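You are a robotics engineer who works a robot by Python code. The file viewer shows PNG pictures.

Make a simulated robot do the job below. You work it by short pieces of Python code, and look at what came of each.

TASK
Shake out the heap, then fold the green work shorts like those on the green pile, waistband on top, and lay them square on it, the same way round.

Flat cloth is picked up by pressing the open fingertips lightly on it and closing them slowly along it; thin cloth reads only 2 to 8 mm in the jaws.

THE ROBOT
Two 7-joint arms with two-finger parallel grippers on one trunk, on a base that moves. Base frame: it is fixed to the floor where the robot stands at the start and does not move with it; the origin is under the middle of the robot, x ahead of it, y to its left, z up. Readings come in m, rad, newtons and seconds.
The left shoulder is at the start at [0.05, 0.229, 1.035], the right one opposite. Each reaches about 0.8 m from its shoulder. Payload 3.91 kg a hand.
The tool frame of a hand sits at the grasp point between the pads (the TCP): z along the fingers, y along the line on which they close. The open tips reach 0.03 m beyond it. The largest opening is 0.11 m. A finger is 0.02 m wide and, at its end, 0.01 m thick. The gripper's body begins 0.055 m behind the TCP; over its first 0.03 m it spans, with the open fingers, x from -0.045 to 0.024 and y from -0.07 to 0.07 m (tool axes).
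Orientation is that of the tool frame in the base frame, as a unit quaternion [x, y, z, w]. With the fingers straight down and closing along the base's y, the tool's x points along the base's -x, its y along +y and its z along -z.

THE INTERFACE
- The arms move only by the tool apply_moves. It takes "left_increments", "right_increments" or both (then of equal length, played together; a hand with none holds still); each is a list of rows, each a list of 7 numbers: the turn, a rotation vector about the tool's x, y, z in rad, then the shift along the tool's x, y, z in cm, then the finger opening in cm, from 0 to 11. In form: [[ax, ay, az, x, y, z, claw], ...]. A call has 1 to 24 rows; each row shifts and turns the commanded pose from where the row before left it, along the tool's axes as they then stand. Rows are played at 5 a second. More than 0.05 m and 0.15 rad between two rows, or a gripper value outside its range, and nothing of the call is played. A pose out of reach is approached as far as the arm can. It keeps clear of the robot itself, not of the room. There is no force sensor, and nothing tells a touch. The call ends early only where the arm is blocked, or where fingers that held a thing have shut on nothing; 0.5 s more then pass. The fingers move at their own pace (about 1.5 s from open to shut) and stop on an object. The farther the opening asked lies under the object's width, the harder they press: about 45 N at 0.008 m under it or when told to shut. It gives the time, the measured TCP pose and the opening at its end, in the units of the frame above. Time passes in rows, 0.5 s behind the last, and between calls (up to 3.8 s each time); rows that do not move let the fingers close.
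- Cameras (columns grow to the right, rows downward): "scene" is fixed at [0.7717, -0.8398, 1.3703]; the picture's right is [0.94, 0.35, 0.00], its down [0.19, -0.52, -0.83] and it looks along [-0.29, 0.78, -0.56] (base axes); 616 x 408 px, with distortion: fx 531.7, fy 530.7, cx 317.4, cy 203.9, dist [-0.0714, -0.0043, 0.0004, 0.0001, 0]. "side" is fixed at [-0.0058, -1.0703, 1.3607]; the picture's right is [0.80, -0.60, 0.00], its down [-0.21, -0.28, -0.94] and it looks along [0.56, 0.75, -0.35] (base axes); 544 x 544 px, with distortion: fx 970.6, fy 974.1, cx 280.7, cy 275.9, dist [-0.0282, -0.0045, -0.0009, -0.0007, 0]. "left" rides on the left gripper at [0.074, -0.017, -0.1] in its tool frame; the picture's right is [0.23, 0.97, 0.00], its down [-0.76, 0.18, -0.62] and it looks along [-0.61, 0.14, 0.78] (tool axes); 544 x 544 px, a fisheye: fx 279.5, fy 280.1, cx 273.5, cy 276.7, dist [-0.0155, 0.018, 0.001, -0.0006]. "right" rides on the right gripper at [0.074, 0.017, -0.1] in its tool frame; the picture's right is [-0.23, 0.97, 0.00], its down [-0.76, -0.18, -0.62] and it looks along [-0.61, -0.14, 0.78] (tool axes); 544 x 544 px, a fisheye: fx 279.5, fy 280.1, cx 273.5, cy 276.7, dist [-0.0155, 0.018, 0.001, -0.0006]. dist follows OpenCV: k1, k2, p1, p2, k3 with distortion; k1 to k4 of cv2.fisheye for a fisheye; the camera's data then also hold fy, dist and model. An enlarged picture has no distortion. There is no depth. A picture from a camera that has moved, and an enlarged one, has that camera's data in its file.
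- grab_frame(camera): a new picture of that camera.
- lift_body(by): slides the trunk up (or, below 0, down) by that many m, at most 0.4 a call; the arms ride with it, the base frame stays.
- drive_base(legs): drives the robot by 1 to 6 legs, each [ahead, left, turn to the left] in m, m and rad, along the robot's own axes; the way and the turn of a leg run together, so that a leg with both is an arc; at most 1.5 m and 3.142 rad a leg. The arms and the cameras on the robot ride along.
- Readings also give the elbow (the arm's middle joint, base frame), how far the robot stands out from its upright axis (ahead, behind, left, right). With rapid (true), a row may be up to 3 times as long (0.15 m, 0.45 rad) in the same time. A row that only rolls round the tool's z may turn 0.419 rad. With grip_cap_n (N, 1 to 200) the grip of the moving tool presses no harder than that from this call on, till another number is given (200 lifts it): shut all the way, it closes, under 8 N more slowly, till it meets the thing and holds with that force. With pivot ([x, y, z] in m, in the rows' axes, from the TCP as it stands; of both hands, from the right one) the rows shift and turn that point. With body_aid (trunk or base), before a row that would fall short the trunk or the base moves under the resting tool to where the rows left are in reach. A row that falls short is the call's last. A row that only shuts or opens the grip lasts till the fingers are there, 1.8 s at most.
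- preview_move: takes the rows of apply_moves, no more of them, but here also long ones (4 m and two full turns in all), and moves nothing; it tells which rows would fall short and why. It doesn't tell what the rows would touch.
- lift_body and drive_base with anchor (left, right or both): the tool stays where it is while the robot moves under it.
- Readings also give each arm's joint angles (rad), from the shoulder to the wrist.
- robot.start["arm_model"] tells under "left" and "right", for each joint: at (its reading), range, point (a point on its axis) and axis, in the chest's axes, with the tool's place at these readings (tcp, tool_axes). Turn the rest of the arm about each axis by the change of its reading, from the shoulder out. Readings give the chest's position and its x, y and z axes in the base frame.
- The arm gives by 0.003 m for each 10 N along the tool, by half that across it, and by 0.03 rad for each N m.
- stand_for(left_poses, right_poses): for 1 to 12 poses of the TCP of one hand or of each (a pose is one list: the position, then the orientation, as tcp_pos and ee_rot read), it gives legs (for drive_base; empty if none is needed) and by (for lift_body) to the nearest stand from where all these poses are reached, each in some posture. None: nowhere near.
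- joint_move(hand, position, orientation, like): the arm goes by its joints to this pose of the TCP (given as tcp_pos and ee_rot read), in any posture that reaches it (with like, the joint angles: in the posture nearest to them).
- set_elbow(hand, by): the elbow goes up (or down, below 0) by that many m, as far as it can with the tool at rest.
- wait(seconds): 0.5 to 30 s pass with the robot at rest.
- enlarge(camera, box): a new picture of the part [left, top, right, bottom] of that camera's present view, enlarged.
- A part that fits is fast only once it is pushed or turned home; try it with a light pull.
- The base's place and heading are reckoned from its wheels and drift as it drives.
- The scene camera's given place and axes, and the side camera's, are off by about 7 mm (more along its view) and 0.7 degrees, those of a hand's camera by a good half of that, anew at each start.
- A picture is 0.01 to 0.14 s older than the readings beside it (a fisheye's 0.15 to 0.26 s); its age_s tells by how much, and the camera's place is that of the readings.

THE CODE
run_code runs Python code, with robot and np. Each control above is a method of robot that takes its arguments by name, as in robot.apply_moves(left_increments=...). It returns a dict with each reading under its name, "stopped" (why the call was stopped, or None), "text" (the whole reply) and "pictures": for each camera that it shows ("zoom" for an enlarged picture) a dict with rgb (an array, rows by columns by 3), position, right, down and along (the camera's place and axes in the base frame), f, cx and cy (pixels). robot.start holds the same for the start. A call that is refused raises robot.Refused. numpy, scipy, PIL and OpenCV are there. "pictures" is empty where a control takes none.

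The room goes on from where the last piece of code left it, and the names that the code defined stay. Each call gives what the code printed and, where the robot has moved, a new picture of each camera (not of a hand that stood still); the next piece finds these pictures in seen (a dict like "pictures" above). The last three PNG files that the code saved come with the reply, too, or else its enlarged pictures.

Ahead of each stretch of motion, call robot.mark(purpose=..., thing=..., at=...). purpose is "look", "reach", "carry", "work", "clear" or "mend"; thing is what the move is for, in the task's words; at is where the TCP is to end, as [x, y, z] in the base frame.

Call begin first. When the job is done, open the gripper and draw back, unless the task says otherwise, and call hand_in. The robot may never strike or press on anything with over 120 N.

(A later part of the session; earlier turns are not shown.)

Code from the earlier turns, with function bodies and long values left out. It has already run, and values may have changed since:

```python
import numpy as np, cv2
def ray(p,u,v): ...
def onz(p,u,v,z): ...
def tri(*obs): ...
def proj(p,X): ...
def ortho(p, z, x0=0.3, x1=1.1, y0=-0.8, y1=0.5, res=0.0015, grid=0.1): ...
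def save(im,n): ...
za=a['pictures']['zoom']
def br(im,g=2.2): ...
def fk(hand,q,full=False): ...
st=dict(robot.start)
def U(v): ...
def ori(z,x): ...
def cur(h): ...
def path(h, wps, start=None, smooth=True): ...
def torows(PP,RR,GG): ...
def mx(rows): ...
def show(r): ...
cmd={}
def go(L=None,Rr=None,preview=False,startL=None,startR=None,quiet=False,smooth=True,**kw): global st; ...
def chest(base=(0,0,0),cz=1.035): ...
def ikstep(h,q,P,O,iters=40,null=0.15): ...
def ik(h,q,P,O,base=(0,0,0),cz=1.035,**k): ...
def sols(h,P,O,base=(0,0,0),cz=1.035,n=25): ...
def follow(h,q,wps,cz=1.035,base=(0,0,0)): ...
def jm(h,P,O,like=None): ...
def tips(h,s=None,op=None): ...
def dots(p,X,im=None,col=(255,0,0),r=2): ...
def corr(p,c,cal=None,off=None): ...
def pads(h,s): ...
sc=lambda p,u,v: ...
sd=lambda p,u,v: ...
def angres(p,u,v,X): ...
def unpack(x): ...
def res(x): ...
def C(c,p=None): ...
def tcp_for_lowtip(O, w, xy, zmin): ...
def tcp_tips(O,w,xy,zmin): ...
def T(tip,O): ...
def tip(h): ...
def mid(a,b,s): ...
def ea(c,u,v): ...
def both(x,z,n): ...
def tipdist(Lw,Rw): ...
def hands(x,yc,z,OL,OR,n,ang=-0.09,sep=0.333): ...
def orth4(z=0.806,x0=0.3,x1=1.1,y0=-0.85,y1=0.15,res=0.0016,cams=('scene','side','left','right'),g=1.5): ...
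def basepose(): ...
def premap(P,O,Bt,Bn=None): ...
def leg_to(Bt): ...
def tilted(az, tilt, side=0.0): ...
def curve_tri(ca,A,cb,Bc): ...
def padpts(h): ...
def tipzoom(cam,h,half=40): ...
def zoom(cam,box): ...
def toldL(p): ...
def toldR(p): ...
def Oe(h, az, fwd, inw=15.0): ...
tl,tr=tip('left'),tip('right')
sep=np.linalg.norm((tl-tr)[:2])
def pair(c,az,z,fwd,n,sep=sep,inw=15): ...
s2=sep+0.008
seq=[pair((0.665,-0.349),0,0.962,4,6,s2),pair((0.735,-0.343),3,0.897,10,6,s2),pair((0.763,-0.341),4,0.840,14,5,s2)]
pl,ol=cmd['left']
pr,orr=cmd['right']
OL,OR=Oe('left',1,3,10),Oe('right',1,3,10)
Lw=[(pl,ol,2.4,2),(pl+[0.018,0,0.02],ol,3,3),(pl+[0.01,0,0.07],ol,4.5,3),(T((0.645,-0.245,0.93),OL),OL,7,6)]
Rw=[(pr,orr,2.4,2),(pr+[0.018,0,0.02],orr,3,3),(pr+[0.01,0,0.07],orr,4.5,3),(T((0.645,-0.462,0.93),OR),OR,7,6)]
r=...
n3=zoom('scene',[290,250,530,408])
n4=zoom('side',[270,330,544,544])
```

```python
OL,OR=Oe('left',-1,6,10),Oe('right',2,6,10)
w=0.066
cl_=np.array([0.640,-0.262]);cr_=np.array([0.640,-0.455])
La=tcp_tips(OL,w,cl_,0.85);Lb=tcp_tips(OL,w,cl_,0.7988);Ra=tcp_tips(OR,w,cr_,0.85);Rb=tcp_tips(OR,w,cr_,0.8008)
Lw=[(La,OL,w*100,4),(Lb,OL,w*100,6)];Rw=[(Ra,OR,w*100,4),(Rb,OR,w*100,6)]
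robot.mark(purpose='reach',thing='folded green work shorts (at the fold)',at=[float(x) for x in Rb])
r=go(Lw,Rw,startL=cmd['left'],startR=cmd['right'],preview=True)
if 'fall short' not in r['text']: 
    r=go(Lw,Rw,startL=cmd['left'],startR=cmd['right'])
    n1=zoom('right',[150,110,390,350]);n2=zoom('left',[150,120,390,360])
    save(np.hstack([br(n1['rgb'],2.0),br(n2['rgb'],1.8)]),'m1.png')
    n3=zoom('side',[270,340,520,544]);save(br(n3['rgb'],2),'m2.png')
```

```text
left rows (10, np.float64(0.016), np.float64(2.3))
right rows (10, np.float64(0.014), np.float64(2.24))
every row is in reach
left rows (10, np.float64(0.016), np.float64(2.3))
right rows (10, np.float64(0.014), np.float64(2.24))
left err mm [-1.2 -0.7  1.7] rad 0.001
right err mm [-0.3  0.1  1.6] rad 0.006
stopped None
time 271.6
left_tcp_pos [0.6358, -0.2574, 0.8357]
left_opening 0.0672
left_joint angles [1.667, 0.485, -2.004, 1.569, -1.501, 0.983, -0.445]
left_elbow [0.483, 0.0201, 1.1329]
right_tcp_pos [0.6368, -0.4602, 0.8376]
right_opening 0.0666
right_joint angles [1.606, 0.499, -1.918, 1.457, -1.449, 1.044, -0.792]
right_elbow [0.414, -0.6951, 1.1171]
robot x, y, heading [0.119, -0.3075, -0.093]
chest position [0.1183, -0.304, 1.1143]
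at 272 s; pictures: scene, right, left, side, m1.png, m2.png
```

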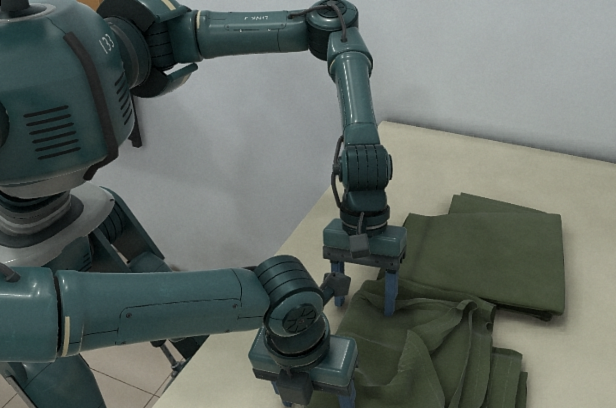

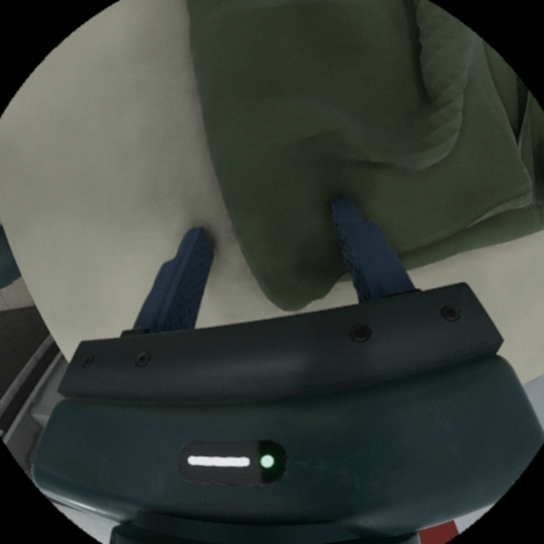

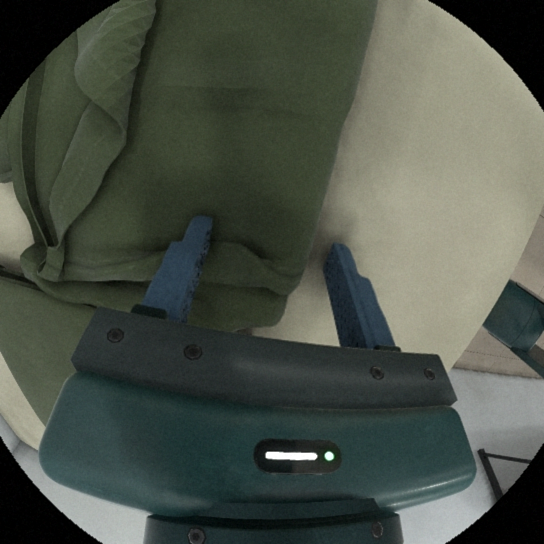

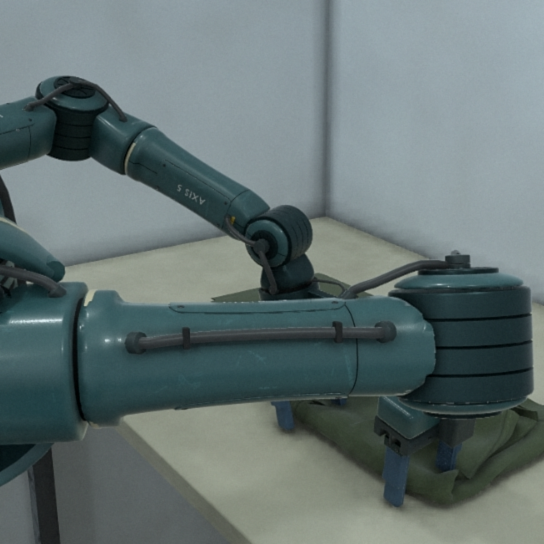

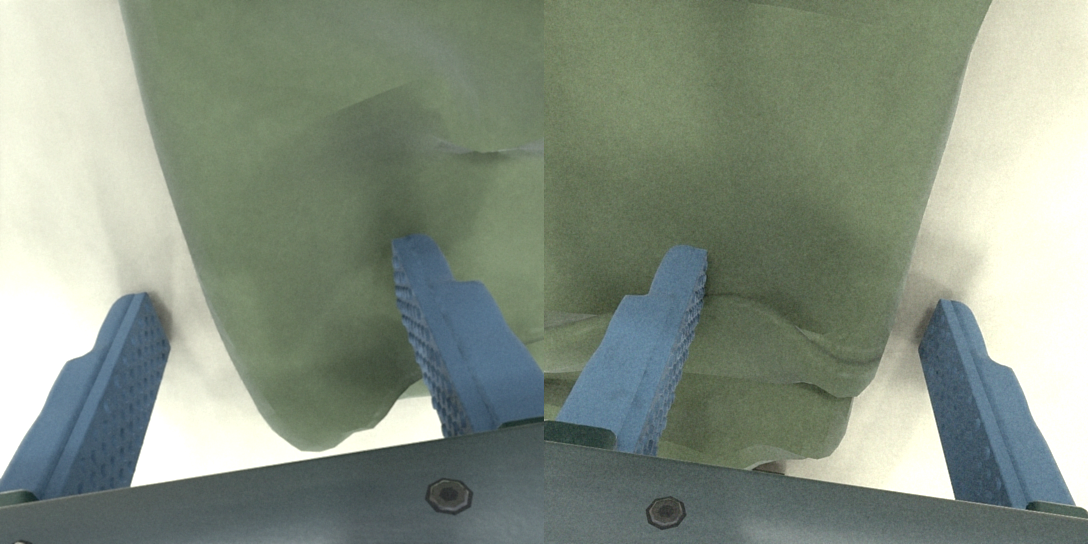

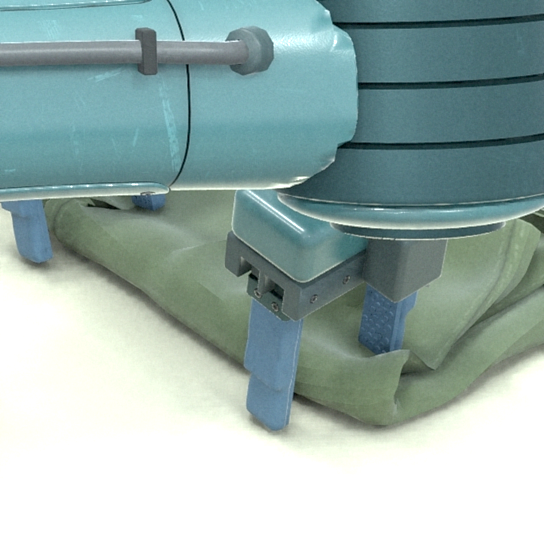

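```python
OL2,OR2=Oe('left',-1,12,10),Oe('right',2,12,10)
Lc=tcp_tips(OL2,0.022,cl_+[0.012,0],0.7988);Rc=tcp_tips(OR2,0.022,cr_+[0.012,0],0.8008)
r=go([(Lc,OL2,2.2,11),(Lc,OL2,0,1),(Lc,OL2,0,1)],[(Rc,OR2,2.2,11),(Rc,OR2,0,1),(Rc,OR2,0,1)],startL=cmd['left'],startR=cmd['right'],quiet=True)
print(st['left_opening'],st['right_opening'])
n1=zoom('right',[160,120,380,340]);n2=zoom('left',[160,130,380,350])
robot.mark(purpose='carry',thing='folded green work shorts',at=[0.66,-0.46,0.905])
r=go([(Lc+[0.01,0,0.07],OL2,0,6)],[(Rc+[0.01,0,0.07],OR2,0,6)],startL=cmd['left'],startR=cmd['right'])
n3=zoom('right',[160,120,380,340]);n4=zoom('left',[160,130,380,350])
save(np.vstack([np.hstack([br(n1['rgb'],2.0),br(n2['rgb'],1.8)]),np.hstack([br(n3['rgb'],2.0),br(n4['rgb'],1.8)])]),'m1.png')
n3=zoom('side',[290,320,544,544]);save(br(n3['rgb'],2),'m2.png')
```

```text
left err mm [-1.6 -1.2  4.9] rad 0.013
right err mm [1.6 1.6 9.1] rad 0.015
0.0084 0.0084
left rows (6, np.float64(0.0), np.float64(1.18))
right rows (6, np.float64(0.0), np.float64(1.18))
left err mm [-0.6 -0.7  0.2] rad 0.007
right err mm [-0.   1.1  0.7] rad 0.004
stopped None
time 277.0
left_tcp_pos [0.6553, -0.2574, 0.9034]
left_opening 0.0078
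left_joint angles [1.799, 0.51, -1.984, 1.613, -1.499, 1.018, -0.424]
left_elbow [0.4761, 0.028, 1.172]
right_tcp_pos [0.656, -0.4593, 0.9059]
right_opening 0.0078
right_joint angles [1.714, 0.522, -1.871, 1.494, -1.454, 1.086, -0.771]
right_elbow [0.4089, -0.7001, 1.1509]
robot x, y, heading [0.119, -0.3074, -0.093]
chest position [0.1191, -0.3041, 1.1165]
at 277 s; pictures: scene, right, left, side, m1.png, m2.png
```

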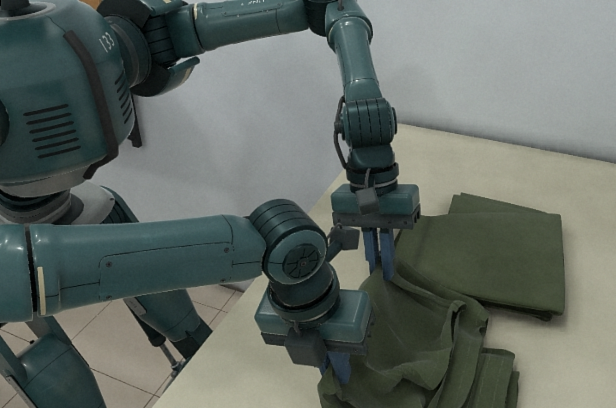

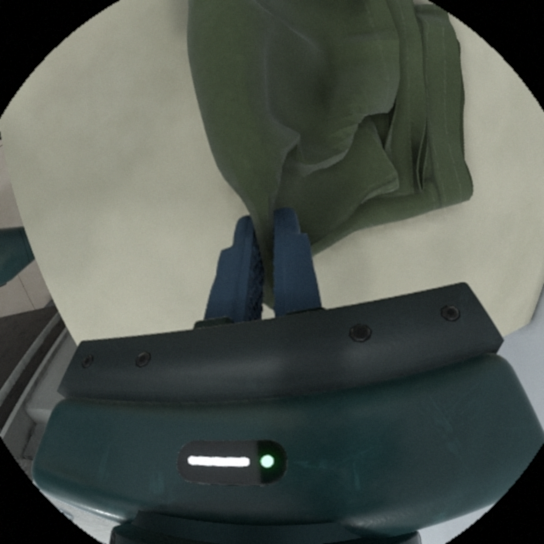

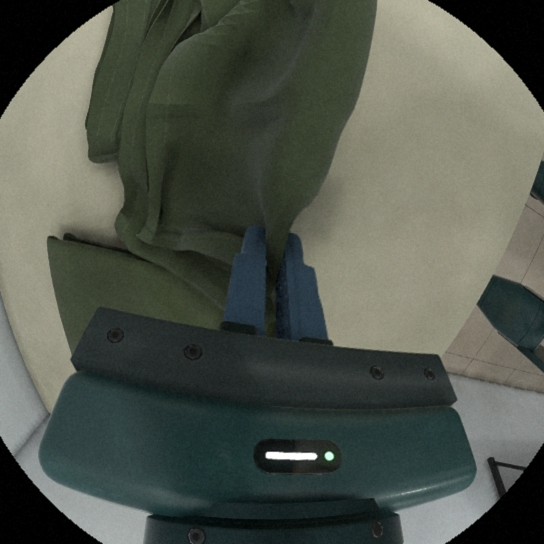

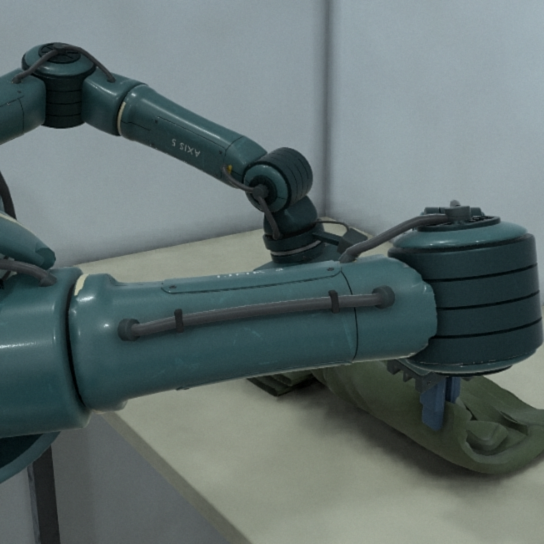

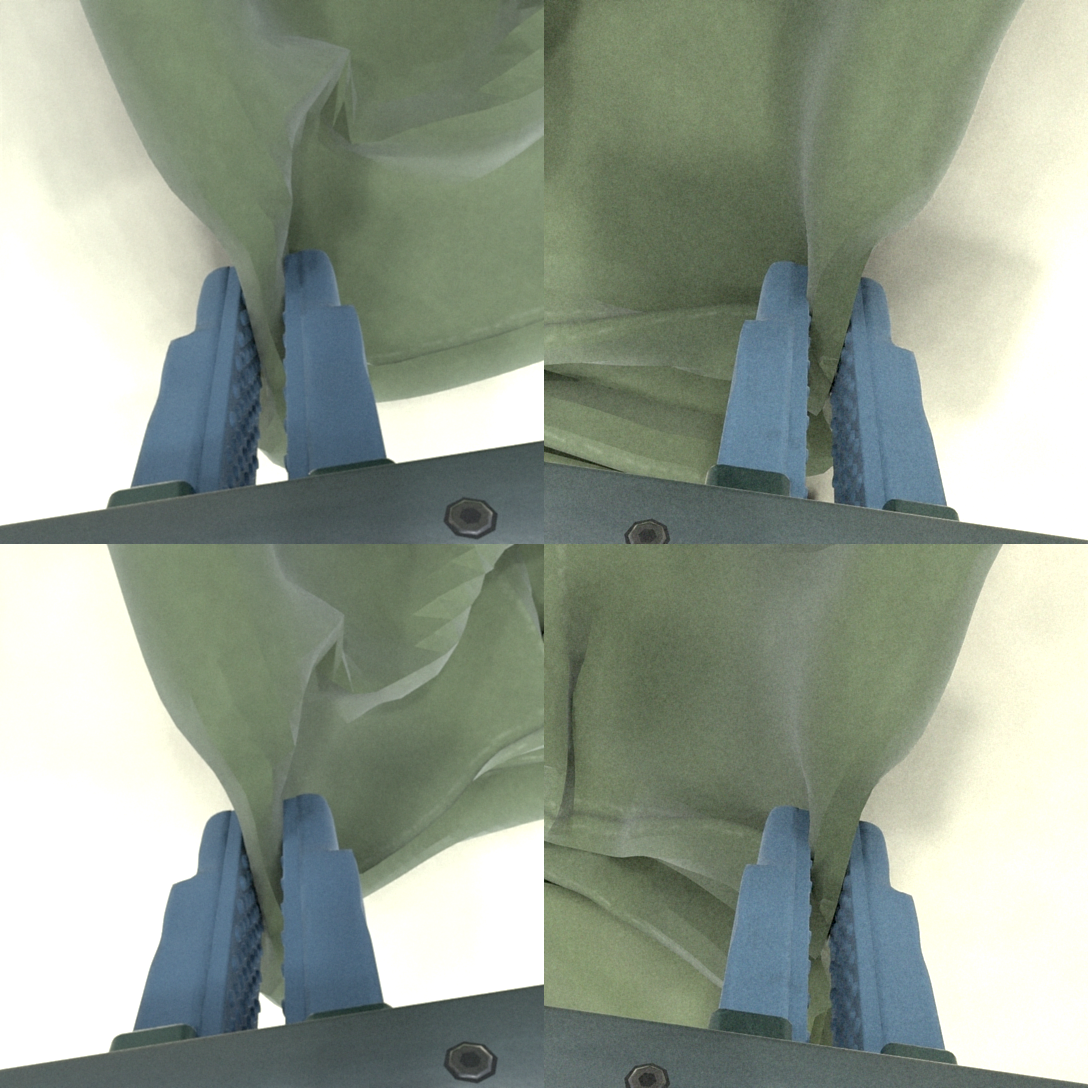

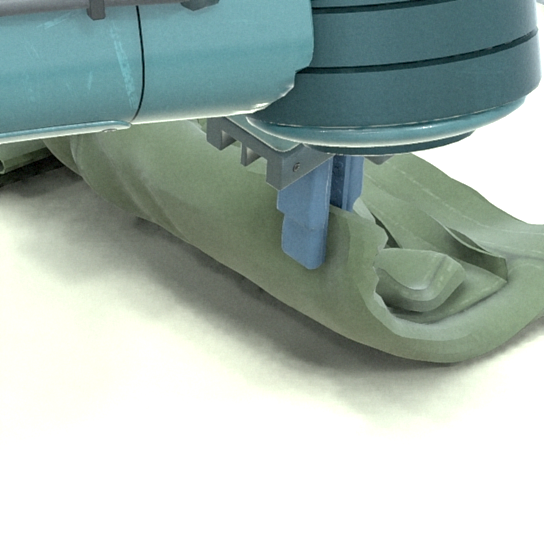

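```python
tl,tr=tip('left'),tip('right');sepN=np.linalg.norm((tl-tr)[:2]);print(tl,tr,sepN)
seq=[pair((0.675,-0.36),0,0.99,10,7,sepN+0.003,10),pair((0.63,-0.35),0,1.125,8,9,sepN+0.005,10)]
Lw=[s[0] for s in seq];Rw=[s[1] for s in seq]
robot.mark(purpose='carry',thing='folded green work shorts',at=[float(x) for x in Rw[-1][0]])
r=go(Lw,Rw,startL=cmd['left'],startR=cmd['right'],preview=True)
if 'fall short' not in r['text']: r=go(Lw,Rw,startL=cmd['left'],startR=cmd['right'])
n3=zoom('scene',[180,60,480,330]);save(br(n3['rgb'],2),'m2.png')
n4=zoom('side',[200,140,544,484]);save(br(n4['rgb'],2),'m3.png')
```

```text
[ 0.6614 -0.2628  0.8745] [ 0.6619 -0.4538  0.877 ] 0.19101960849853608
left rows (16, np.float64(0.006), np.float64(1.77))
right rows (16, np.float64(0.007), np.float64(1.79))
every row is in reach
left rows (16, np.float64(0.006), np.float64(1.77))
right rows (16, np.float64(0.007), np.float64(1.79))
left err mm [-0.6 -1.7  0.2] rad 0.001
right err mm [-0.6  1.9 -0.1] rad 0.004
stopped None
time 280.9
left_tcp_pos [0.6253, -0.2485, 1.1545]
left_opening 0.0078
left_joint angles [2.173, 0.497, -1.733, 1.431, -1.096, 1.553, -0.548]
left_elbow [0.435, 0.0269, 1.27]
right_tcp_pos [0.6253, -0.4513, 1.1572]
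right_opening 0.0078
right_joint angles [2.103, 0.452, -1.663, 1.3, -1.114, 1.606, -0.789]
right_elbow [0.3841, -0.6769, 1.2571]
robot x, y, heading [0.119, -0.3074, -0.093]
chest position [0.1191, -0.304, 1.1128]
at 282 s; pictures: scene, right, left, side, m2.png, m3.png
```

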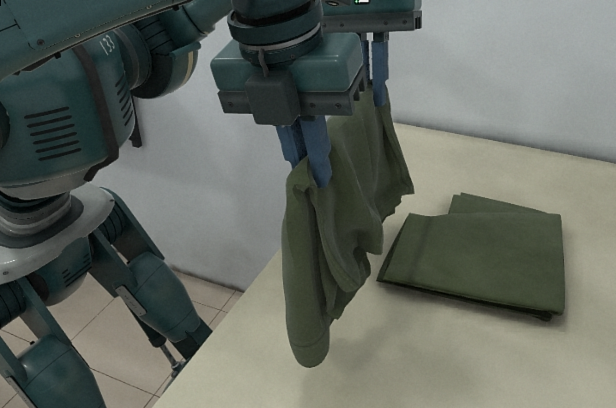

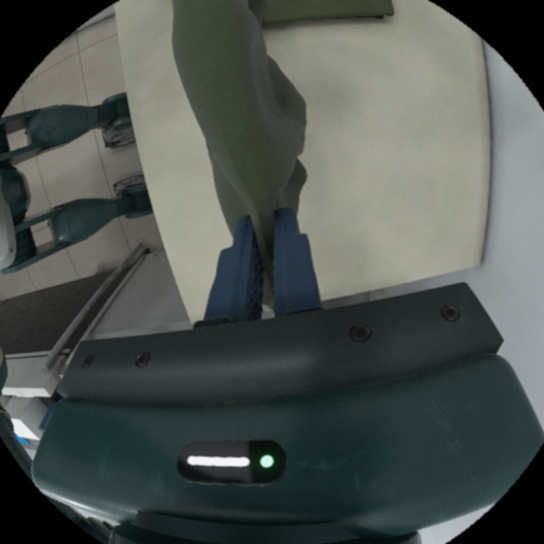

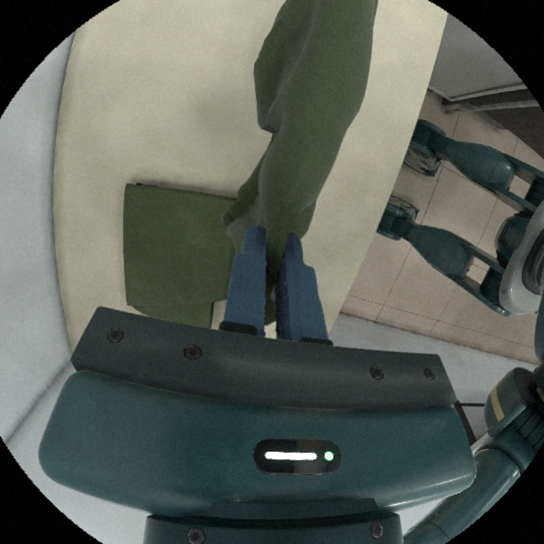

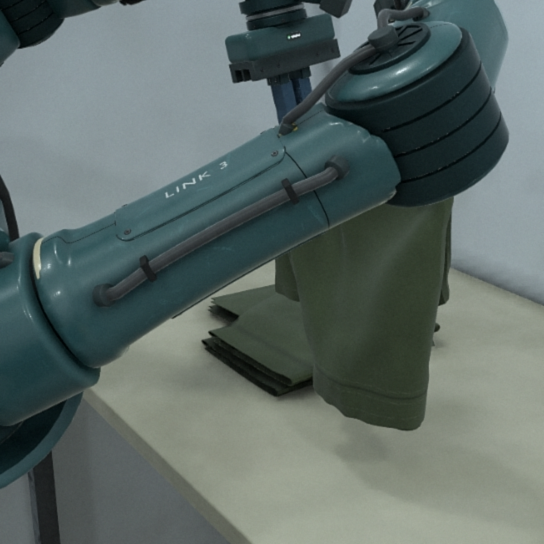

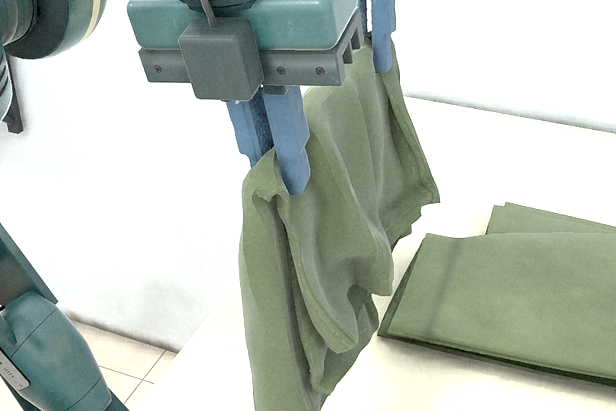

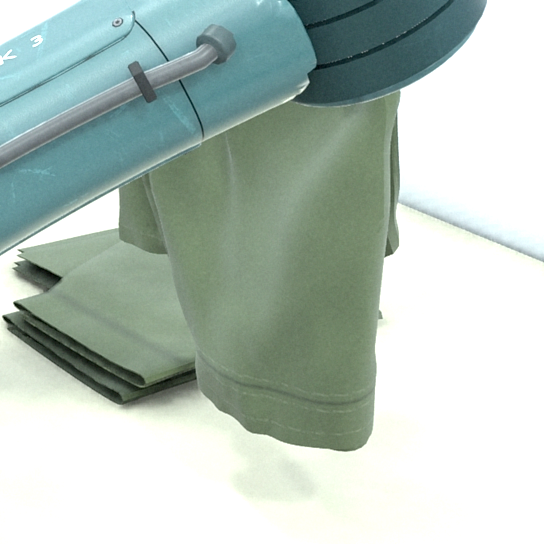

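```python
e1=zoom('scene',[240,140,440,380]);e2=zoom('side',[280,290,470,480])
save(br(e1['rgb'],2),'m1.png');save(br(e2['rgb'],2.2),'m2.png')
pz=zoom('scene',[360,170,590,340]);save(np.clip(128+3*(pz['rgb'].astype(int).mean(2)*za['rgb'].mean()/pz['rgb'].mean()-za['rgb'].astype(int).mean(2)),0,255).astype(np.uint8),'m3.png')
print(tip('left'),tip('right'))
```

```text
[ 0.6294 -0.2537  1.1252] [ 0.6294 -0.446   1.128 ]
at 284 s; pictures: m1.png, m2.png, m3.png
```

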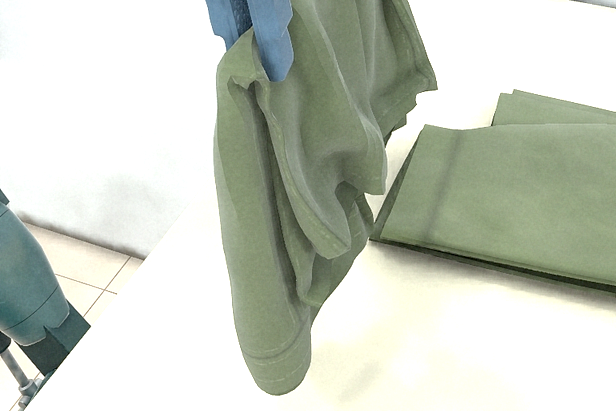

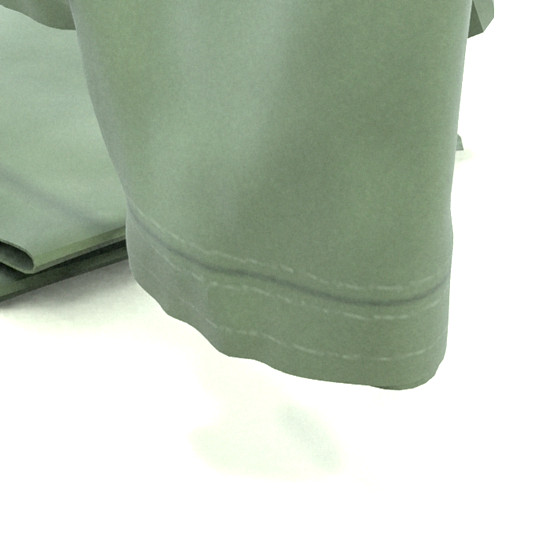

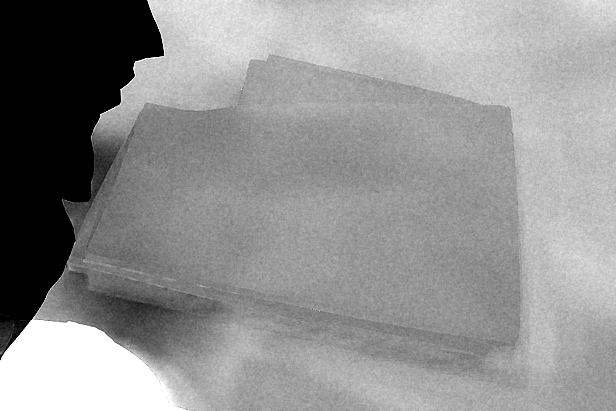

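```python
c1,c2=C('scene',e1),C('side',e2)
print('waist at centre fold',tri((c1,282,394),(c2,425,383)))
print('line at centre fold',tri((c1,290,357),(c2,448,280)))
print('left waist (x=0.63)',[ (lambda o,d:o+d*(x-o[0])/d[0])(*ray(c2,130,272)) for x in(0.61,0.63,0.65)])
B5=(0.24,-0.075,-0.03)
for nm,c,z,f in [('start',(0.56,-0.08),1.10,5),('mid',(0.78,-0.08),0.98,12),('end',(0.905,-0.075),0.85,22)]:
    l,r_=pair(c,0,z,f,1,0.195,10)
    for h,w_ in(('left',l),('right',r_)):
        q,ep,er,pts=ik(h,st[h+'_joint angles'],w_[0],w_[1],B5,1.113);print(nm,h,np.round(q,2),round(ep,3),round(er,2),'el',np.round(pts[3],2))
```

```text
waist at centre fold (array([ 0.645 , -0.46  ,  0.8773]), [0.0019, 0.0019])
line at centre fold (array([ 0.6508, -0.4619,  0.9177]), [0.0021, 0.0021])
left waist (x=0.63) [array([ 0.61  , -0.3378,  0.8803]), array([ 0.63  , -0.314 ,  0.8647]), array([ 0.65  , -0.2903,  0.8492])]
start left [ 2.26  0.76 -1.58  2.13 -0.95  1.52 -0.15] 0.0 0.0 el [0.49 0.35 1.26]
start right [ 2.24  0.73 -1.56  2.09 -0.96  1.52 -0.2 ] 0.0 0.0 el [ 0.47 -0.5   1.26]
mid left [ 1.89  0.58 -1.77  1.59 -1.39  1.29 -0.57] 0.0 0.0 el [0.56 0.3  1.19]
mid right [ 1.87  0.52 -1.74  1.53 -1.38  1.3  -0.62] 0.0 0.0 el [ 0.55 -0.45  1.19]
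end left [ 1.57  0.4  -1.8   1.12 -1.62  0.97 -0.8 ] 0.0 0.0 el [0.59 0.24 1.11]
end right [ 1.55  0.29 -1.76  1.02 -1.61  0.99 -0.87] 0.0 0.0 el [ 0.58 -0.38  1.1 ]
at 284 s; pictures: none, as the robot has not moved
```

```python
B5=(0.19,-0.085,0.0)
sepC=sepN+0.003
l,r_=pair((0.55,-0.098),2,1.115,5,10,sepC,10)
pl_,ol_=premap(l[0],l[1],B5);pr_,or_=premap(r_[0],r_[1],B5);print(pl_,pr_)
robot.mark(purpose='carry',thing='folded green work shorts onto the green pile',at=[0.89,-0.183,0.875])
Lw=[(pl_,ol_,0,9)];Rw=[(pr_,or_,0,9)]
r=go(Lw,Rw,startL=cmd['left'],startR=cmd['right'],preview=True)
if 'fall short' not in r['text']:
    r=go(Lw,Rw,startL=cmd['left'],startR=cmd['right'],quiet=True)
    r=robot.drive_base(legs=[leg_to(B5)]);st.update(r);show(r)
    print(tip('left'),tip('right'))
    tz={(c,h):tipzoom(c,h,30) for c in('scene','side') for h in('left','right')}
    save(np.vstack([np.hstack([tz[c,h][1] for c in('scene','side')]) for h in('left','right')]),'m1.png')
    save(np.hstack([br(ortho(C(c),0.823,0.55,1.0,-0.3,0.15,0.0008,0.05),1.7) for c in('left','right')]),'o.png')
```

```text
[ 0.4796 -0.2516  1.1444] [ 0.4677 -0.4557  1.1474]
left rows (9, np.float64(0.009), np.float64(1.63))
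right rows (9, np.float64(0.009), np.float64(1.76))
every row is in reach
left err mm [-0.9 -1.2  0.4] rad 0.004
right err mm [0.2 1.4 0.4] rad 0.008
stopped None
time 289.3
left_tcp_pos [0.5456, -0.0024, 1.1454]
left_opening 0.0078
left_joint angles [2.304, 0.648, -1.665, 1.944, -0.944, 1.494, -0.236]
left_elbow [0.437, 0.313, 1.2851]
right_tcp_pos [0.5523, -0.2041, 1.1477]
right_opening 0.0078
right_joint angles [2.262, 0.74, -1.634, 1.939, -0.958, 1.559, -0.375]
right_elbow [0.4271, -0.51, 1.2667]
robot x, y, heading [0.1892, -0.0825, -0.004]
chest position [0.1913, -0.0861, 1.1132]
[ 0.5484 -0.0076  1.116 ] [ 0.5546 -0.1986  1.1183]
at 290 s; pictures: scene, right, left, side, m1.png, o.png
```

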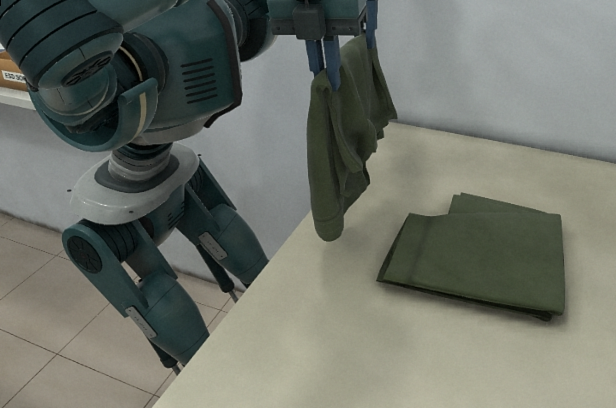

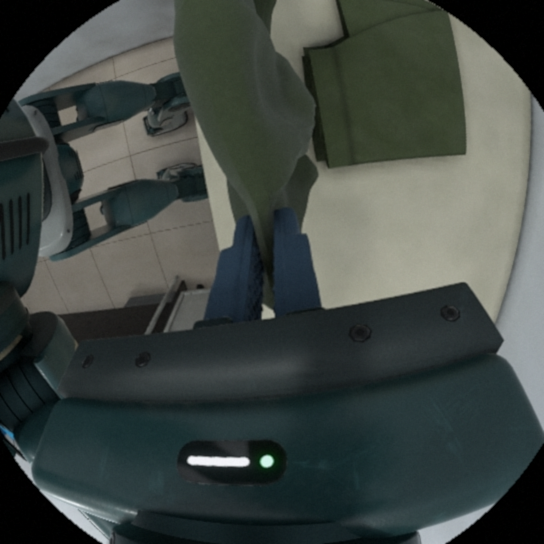

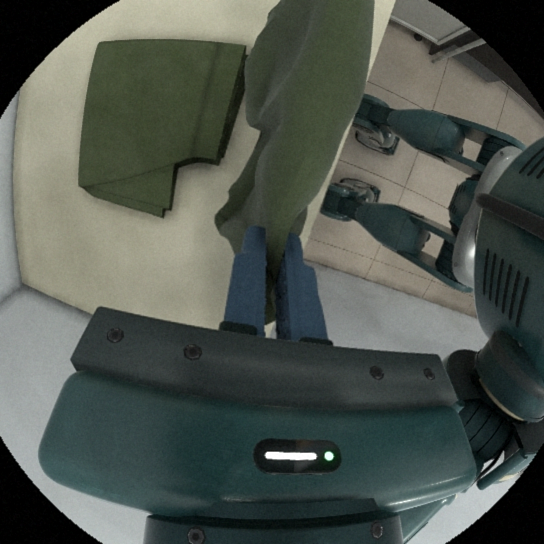

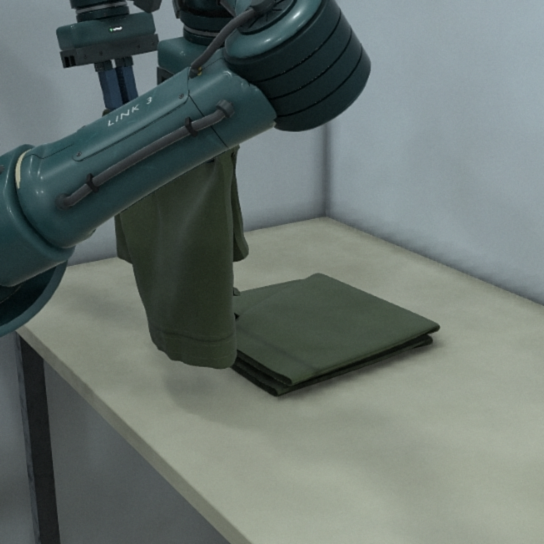

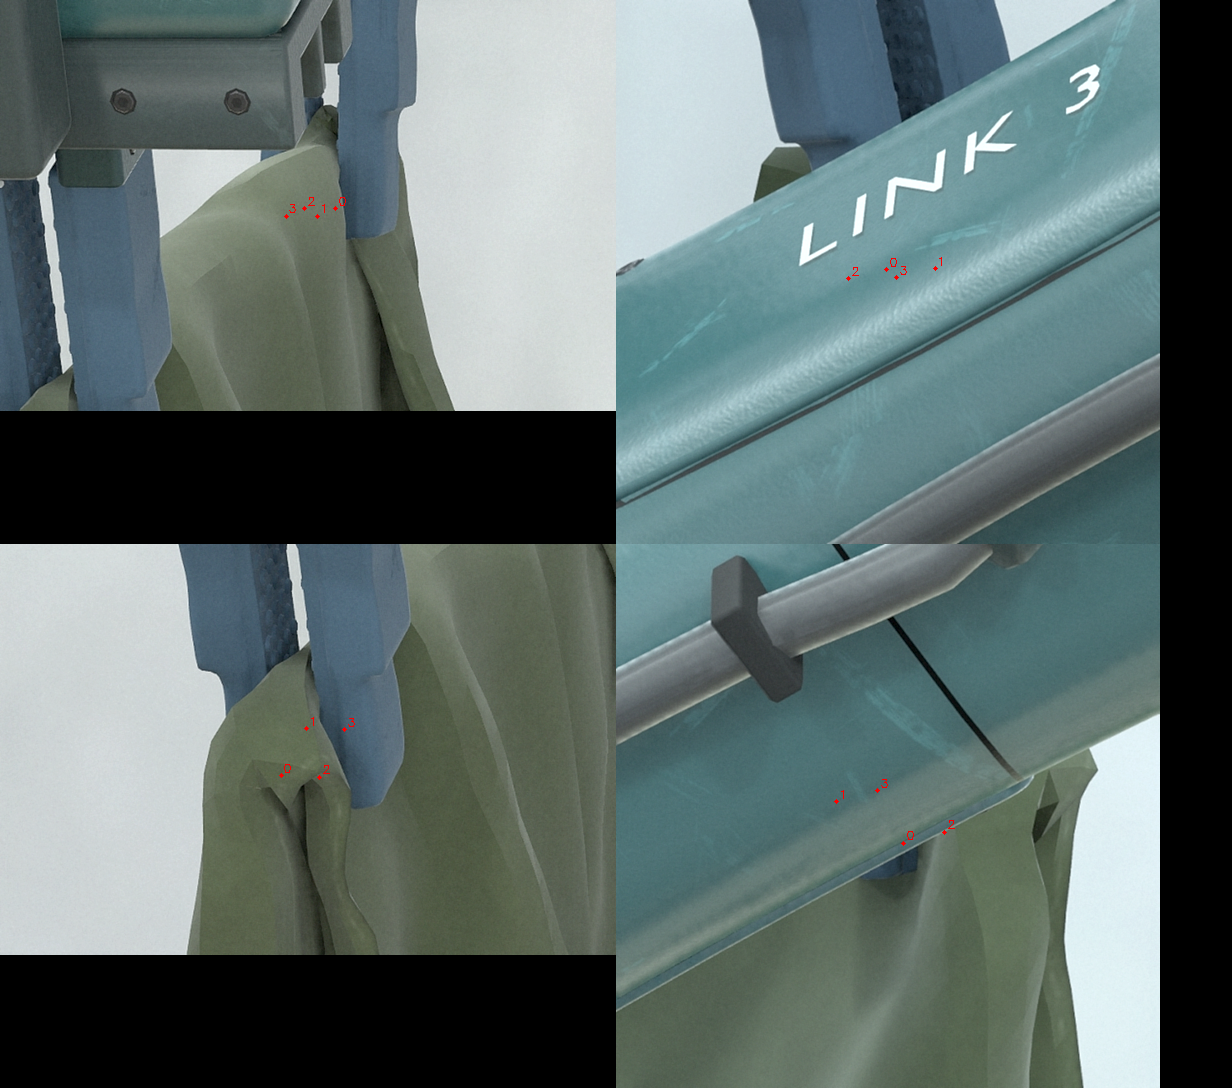

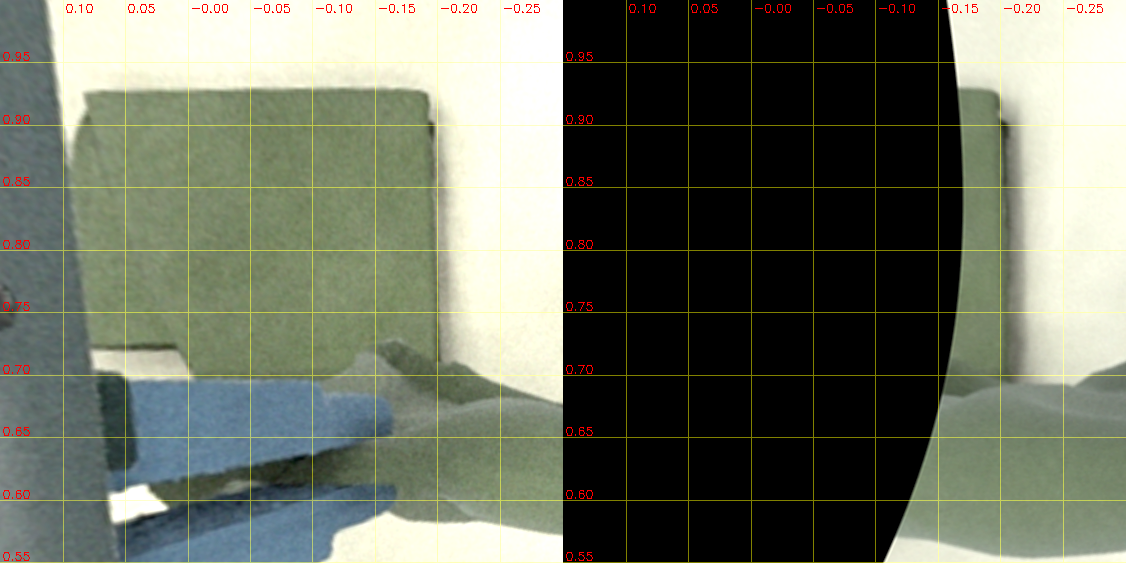

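```python
seq=[pair((0.562,-0.100),2,1.055,6,5,sepC,10),pair((0.645,-0.093),2,1.005,9,6,sepC,10),pair((0.79,-0.081),2,0.945,15,10,sepC,10)]
Lw=[s[0] for s in seq];Rw=[s[1] for s in seq]
robot.mark(purpose='carry',thing='folded green work shorts onto the green pile',at=[0.89,-0.173,0.88])
r=go(Lw,Rw,preview=True)
if 'fall short' not in r['text']: r=go(Lw,Rw)
n3=zoom('scene',[310,130,590,340]);save(br(n3['rgb'],2),'m2.png')
n4=zoom('side',[150,190,450,450]);save(br(n4['rgb'],2),'m3.png')
```

```text
left rows (21, np.float64(0.01), np.float64(1.85))
right rows (21, np.float64(0.01), np.float64(1.85))
every row is in reach
left rows (21, np.float64(0.01), np.float64(1.85))
right rows (21, np.float64(0.01), np.float64(1.85))
left err mm [-0.9 -0.3 -0.6] rad 0.006
right err mm [-0.2  0.6 -0.9] rad 0.008
stopped None
time 295.0
left_tcp_pos [0.7779, 0.0206, 0.9729]
left_opening 0.0076
left_joint angles [1.848, 0.466, -1.88, 1.374, -1.386, 1.15, -0.682]
left_elbow [0.5191, 0.2639, 1.185]
right_tcp_pos [0.7857, -0.1828, 0.9756]
right_opening 0.0078
right_joint angles [1.806, 0.422, -1.819, 1.292, -1.381, 1.187, -0.789]
right_elbow [0.5229, -0.425, 1.176]
robot x, y, heading [0.1894, -0.0822, -0.004]
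chest position [0.1911, -0.0856, 1.1131]
at 295 s; pictures: scene, right, left, side, m2.png, m3.png
```

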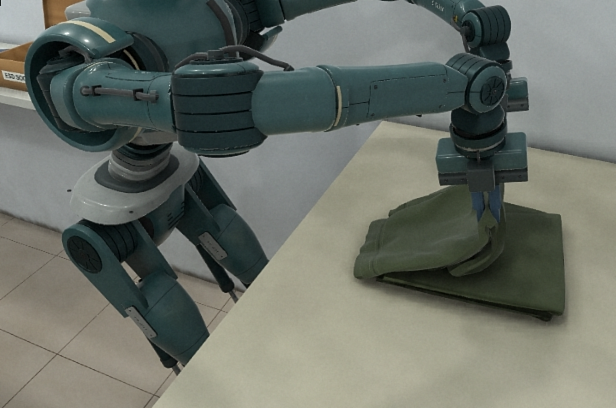

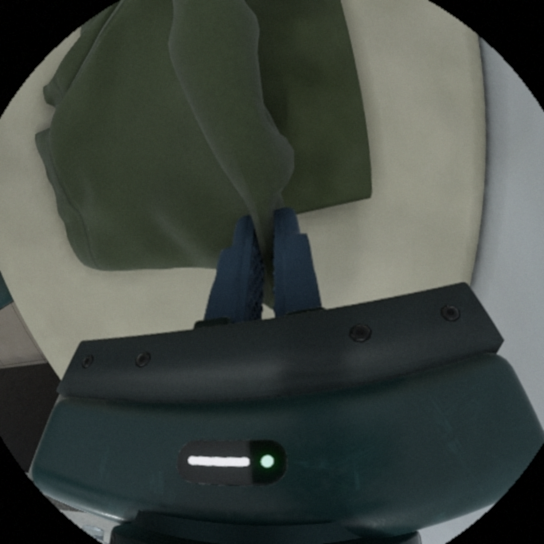

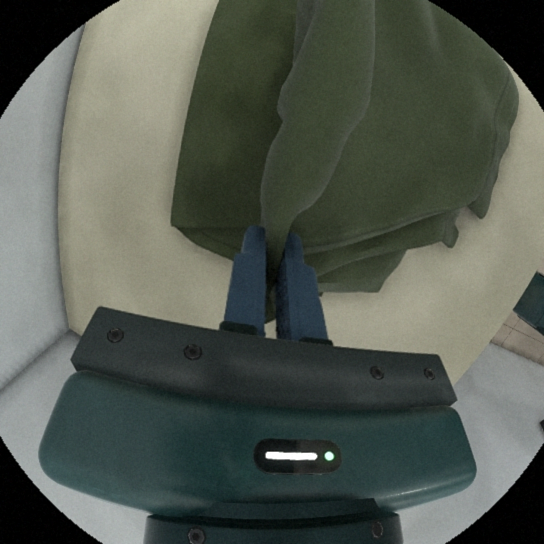

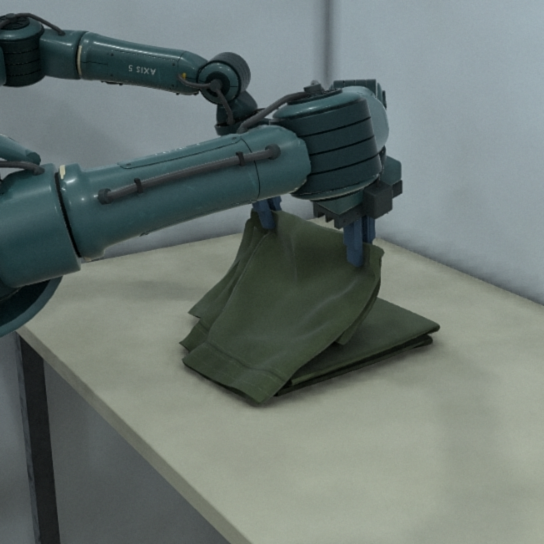

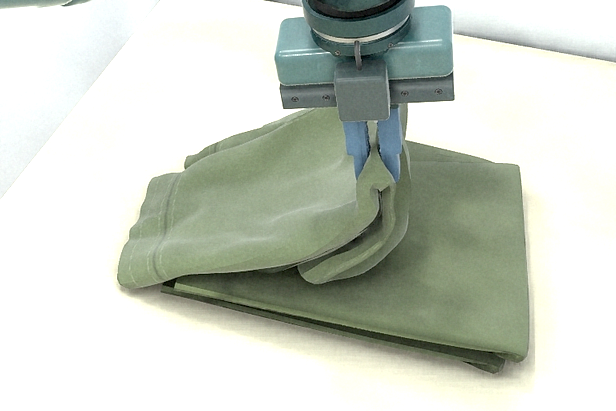

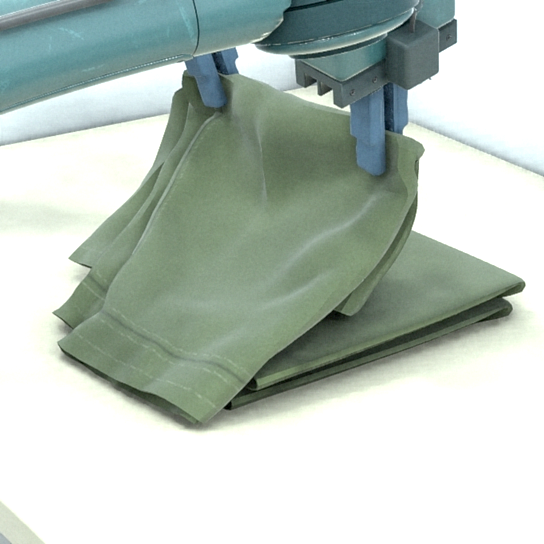

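```python
import inspect
print(tip('left'),tip('right'),sepC)
seq=[pair((0.86,-0.075),2,0.89,19,6,sepC,10),pair((0.90,-0.071),2,0.855,22,5,sepC,10)]
Lw=[s[0] for s in seq];Rw=[s[1] for s in seq]
go(Lw,Rw,startL=cmd['left'],startR=cmd['right'],preview=True)
for c in ['scene','side','left','right']:
    r=robot.grab_frame(camera=c)
    seen[c]=r['pictures'][c]
from PIL import Image
a=zoom('scene',[330,130,600,350])
b=zoom('side',[200,170,480,450])
```

```text
[0.7856 0.0157 0.9443] [ 0.7929 -0.1773  0.947 ] 0.19401960849853608
left rows (11, np.float64(0.012), np.float64(1.66))
right rows (11, np.float64(0.012), np.float64(1.66))
every row is in reach
at 295 s; pictures: scene, side, 388_zoom.png, 389_zoom.png
```

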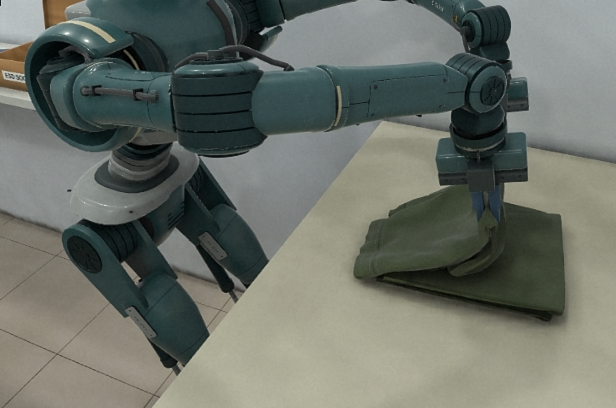

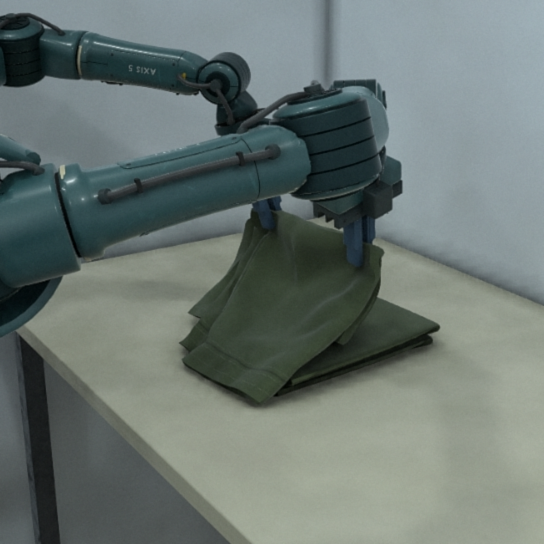

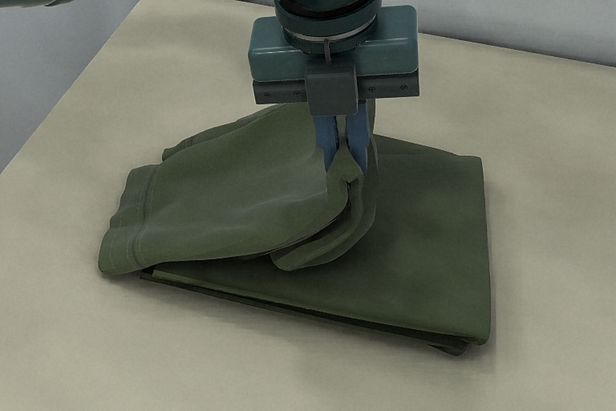

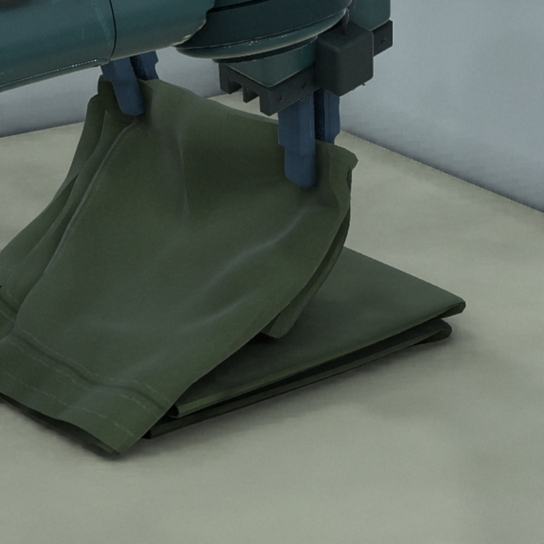

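```python
seq=[pair((0.845,-0.076),2,0.895,19,5,sepC,10),pair((0.882,-0.072),2,0.862,22,5,sepC,10)]
Lw=[s[0] for s in seq];Rw=[s[1] for s in seq]
robot.mark(purpose='carry',thing='green work shorts',at=[float(v) for v in Rw[-1][0]])
r=go(Lw,Rw,startL=cmd['left'],startR=cmd['right'])
print(tip('left'),tip('right'))
a=zoom('scene',[330,170,600,350])
b=zoom('side',[170,220,470,440])
```

```text
left rows (10, np.float64(0.014), np.float64(1.67))
right rows (10, np.float64(0.014), np.float64(1.67))
left err mm [-1.1 -0.1 -0.4] rad 0.008
right err mm [-0.4  0.5 -0.2] rad 0.007
stopped None
time 297.8
left_tcp_pos [0.8663, 0.0297, 0.889]
left_opening 0.0078
left_joint angles [1.616, 0.295, -1.878, 0.932, -1.454, 0.96, -0.922]
left_elbow [0.5452, 0.214, 1.1208]
right_tcp_pos [0.8741, -0.174, 0.8922]
right_opening 0.0078
right_joint angles [1.583, 0.192, -1.815, 0.796, -1.447, 0.997, -1.037]
right_elbow [0.5479, -0.3561, 1.1119]
robot x, y, heading [0.1893, -0.0822, -0.004]
chest position [0.191, -0.0855, 1.113]
[0.8773 0.0249 0.8615] [ 0.8848 -0.1685  0.8647]
at 298 s; pictures: scene, right, left, side, 392_zoom.png, 393_zoom.png
```

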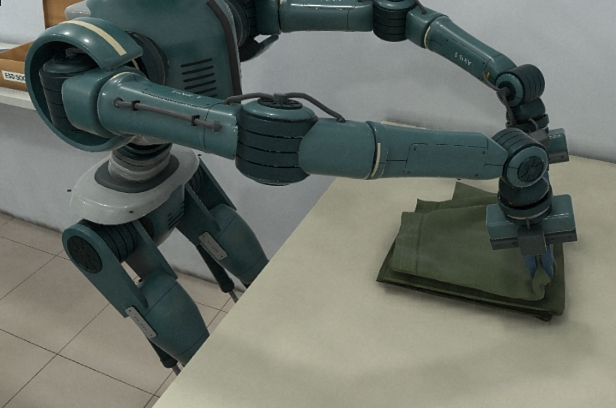

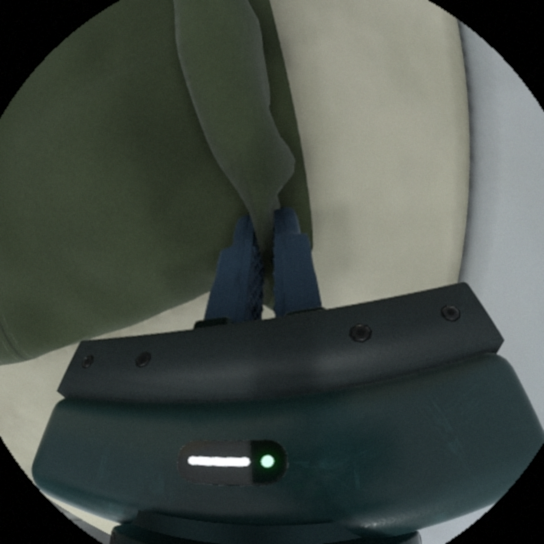

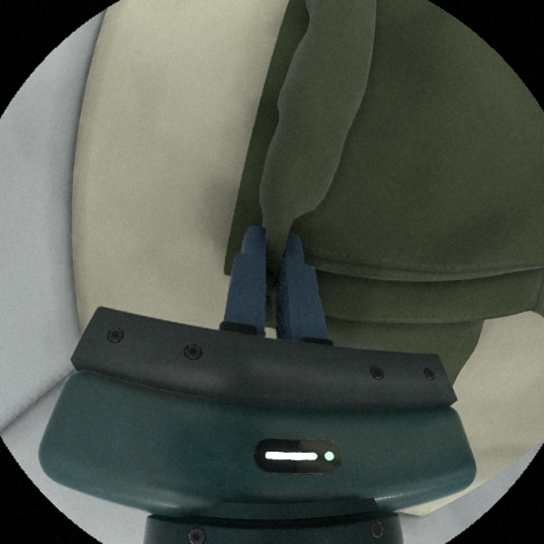

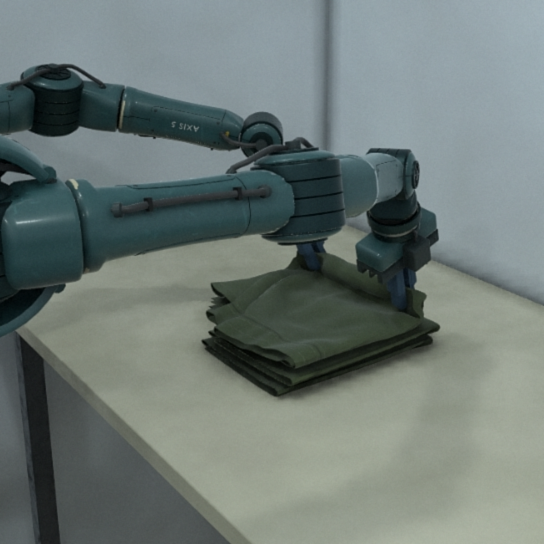

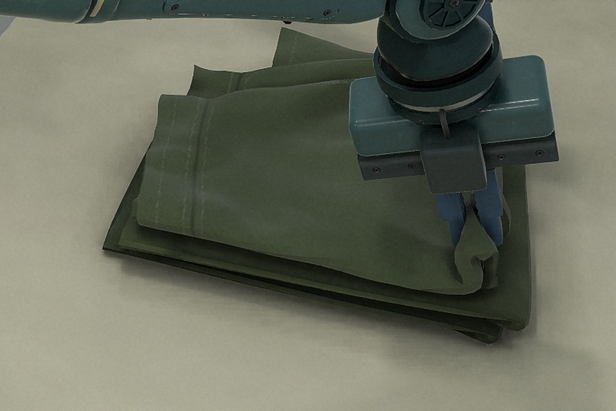

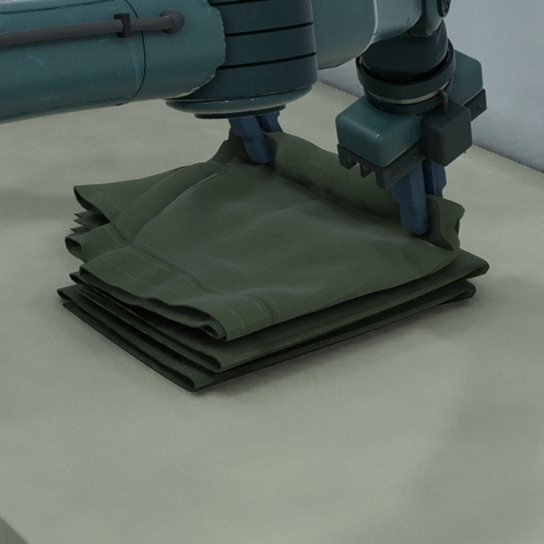

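```python
zb=zoom('scene',[360,170,590,340])
print(za['rgb'].shape, zb['rgb'].shape)
save(np.vstack([br(za['rgb'],1.8),br(zb['rgb'],1.8)]),'cmp.png')
zc=zoom('side',[185,250,345,410])
save(br(zc['rgb'],1.8),'sd.png')
im=orth4(z=0.845,x0=0.58,x1=1.0,y0=-0.3,y1=0.2,res=0.0009)
save(im,'o4.png')
```

```text
(411, 616, 3) (411, 616, 3)
at 298 s; pictures: cmp.png, sd.png, o4.png
```

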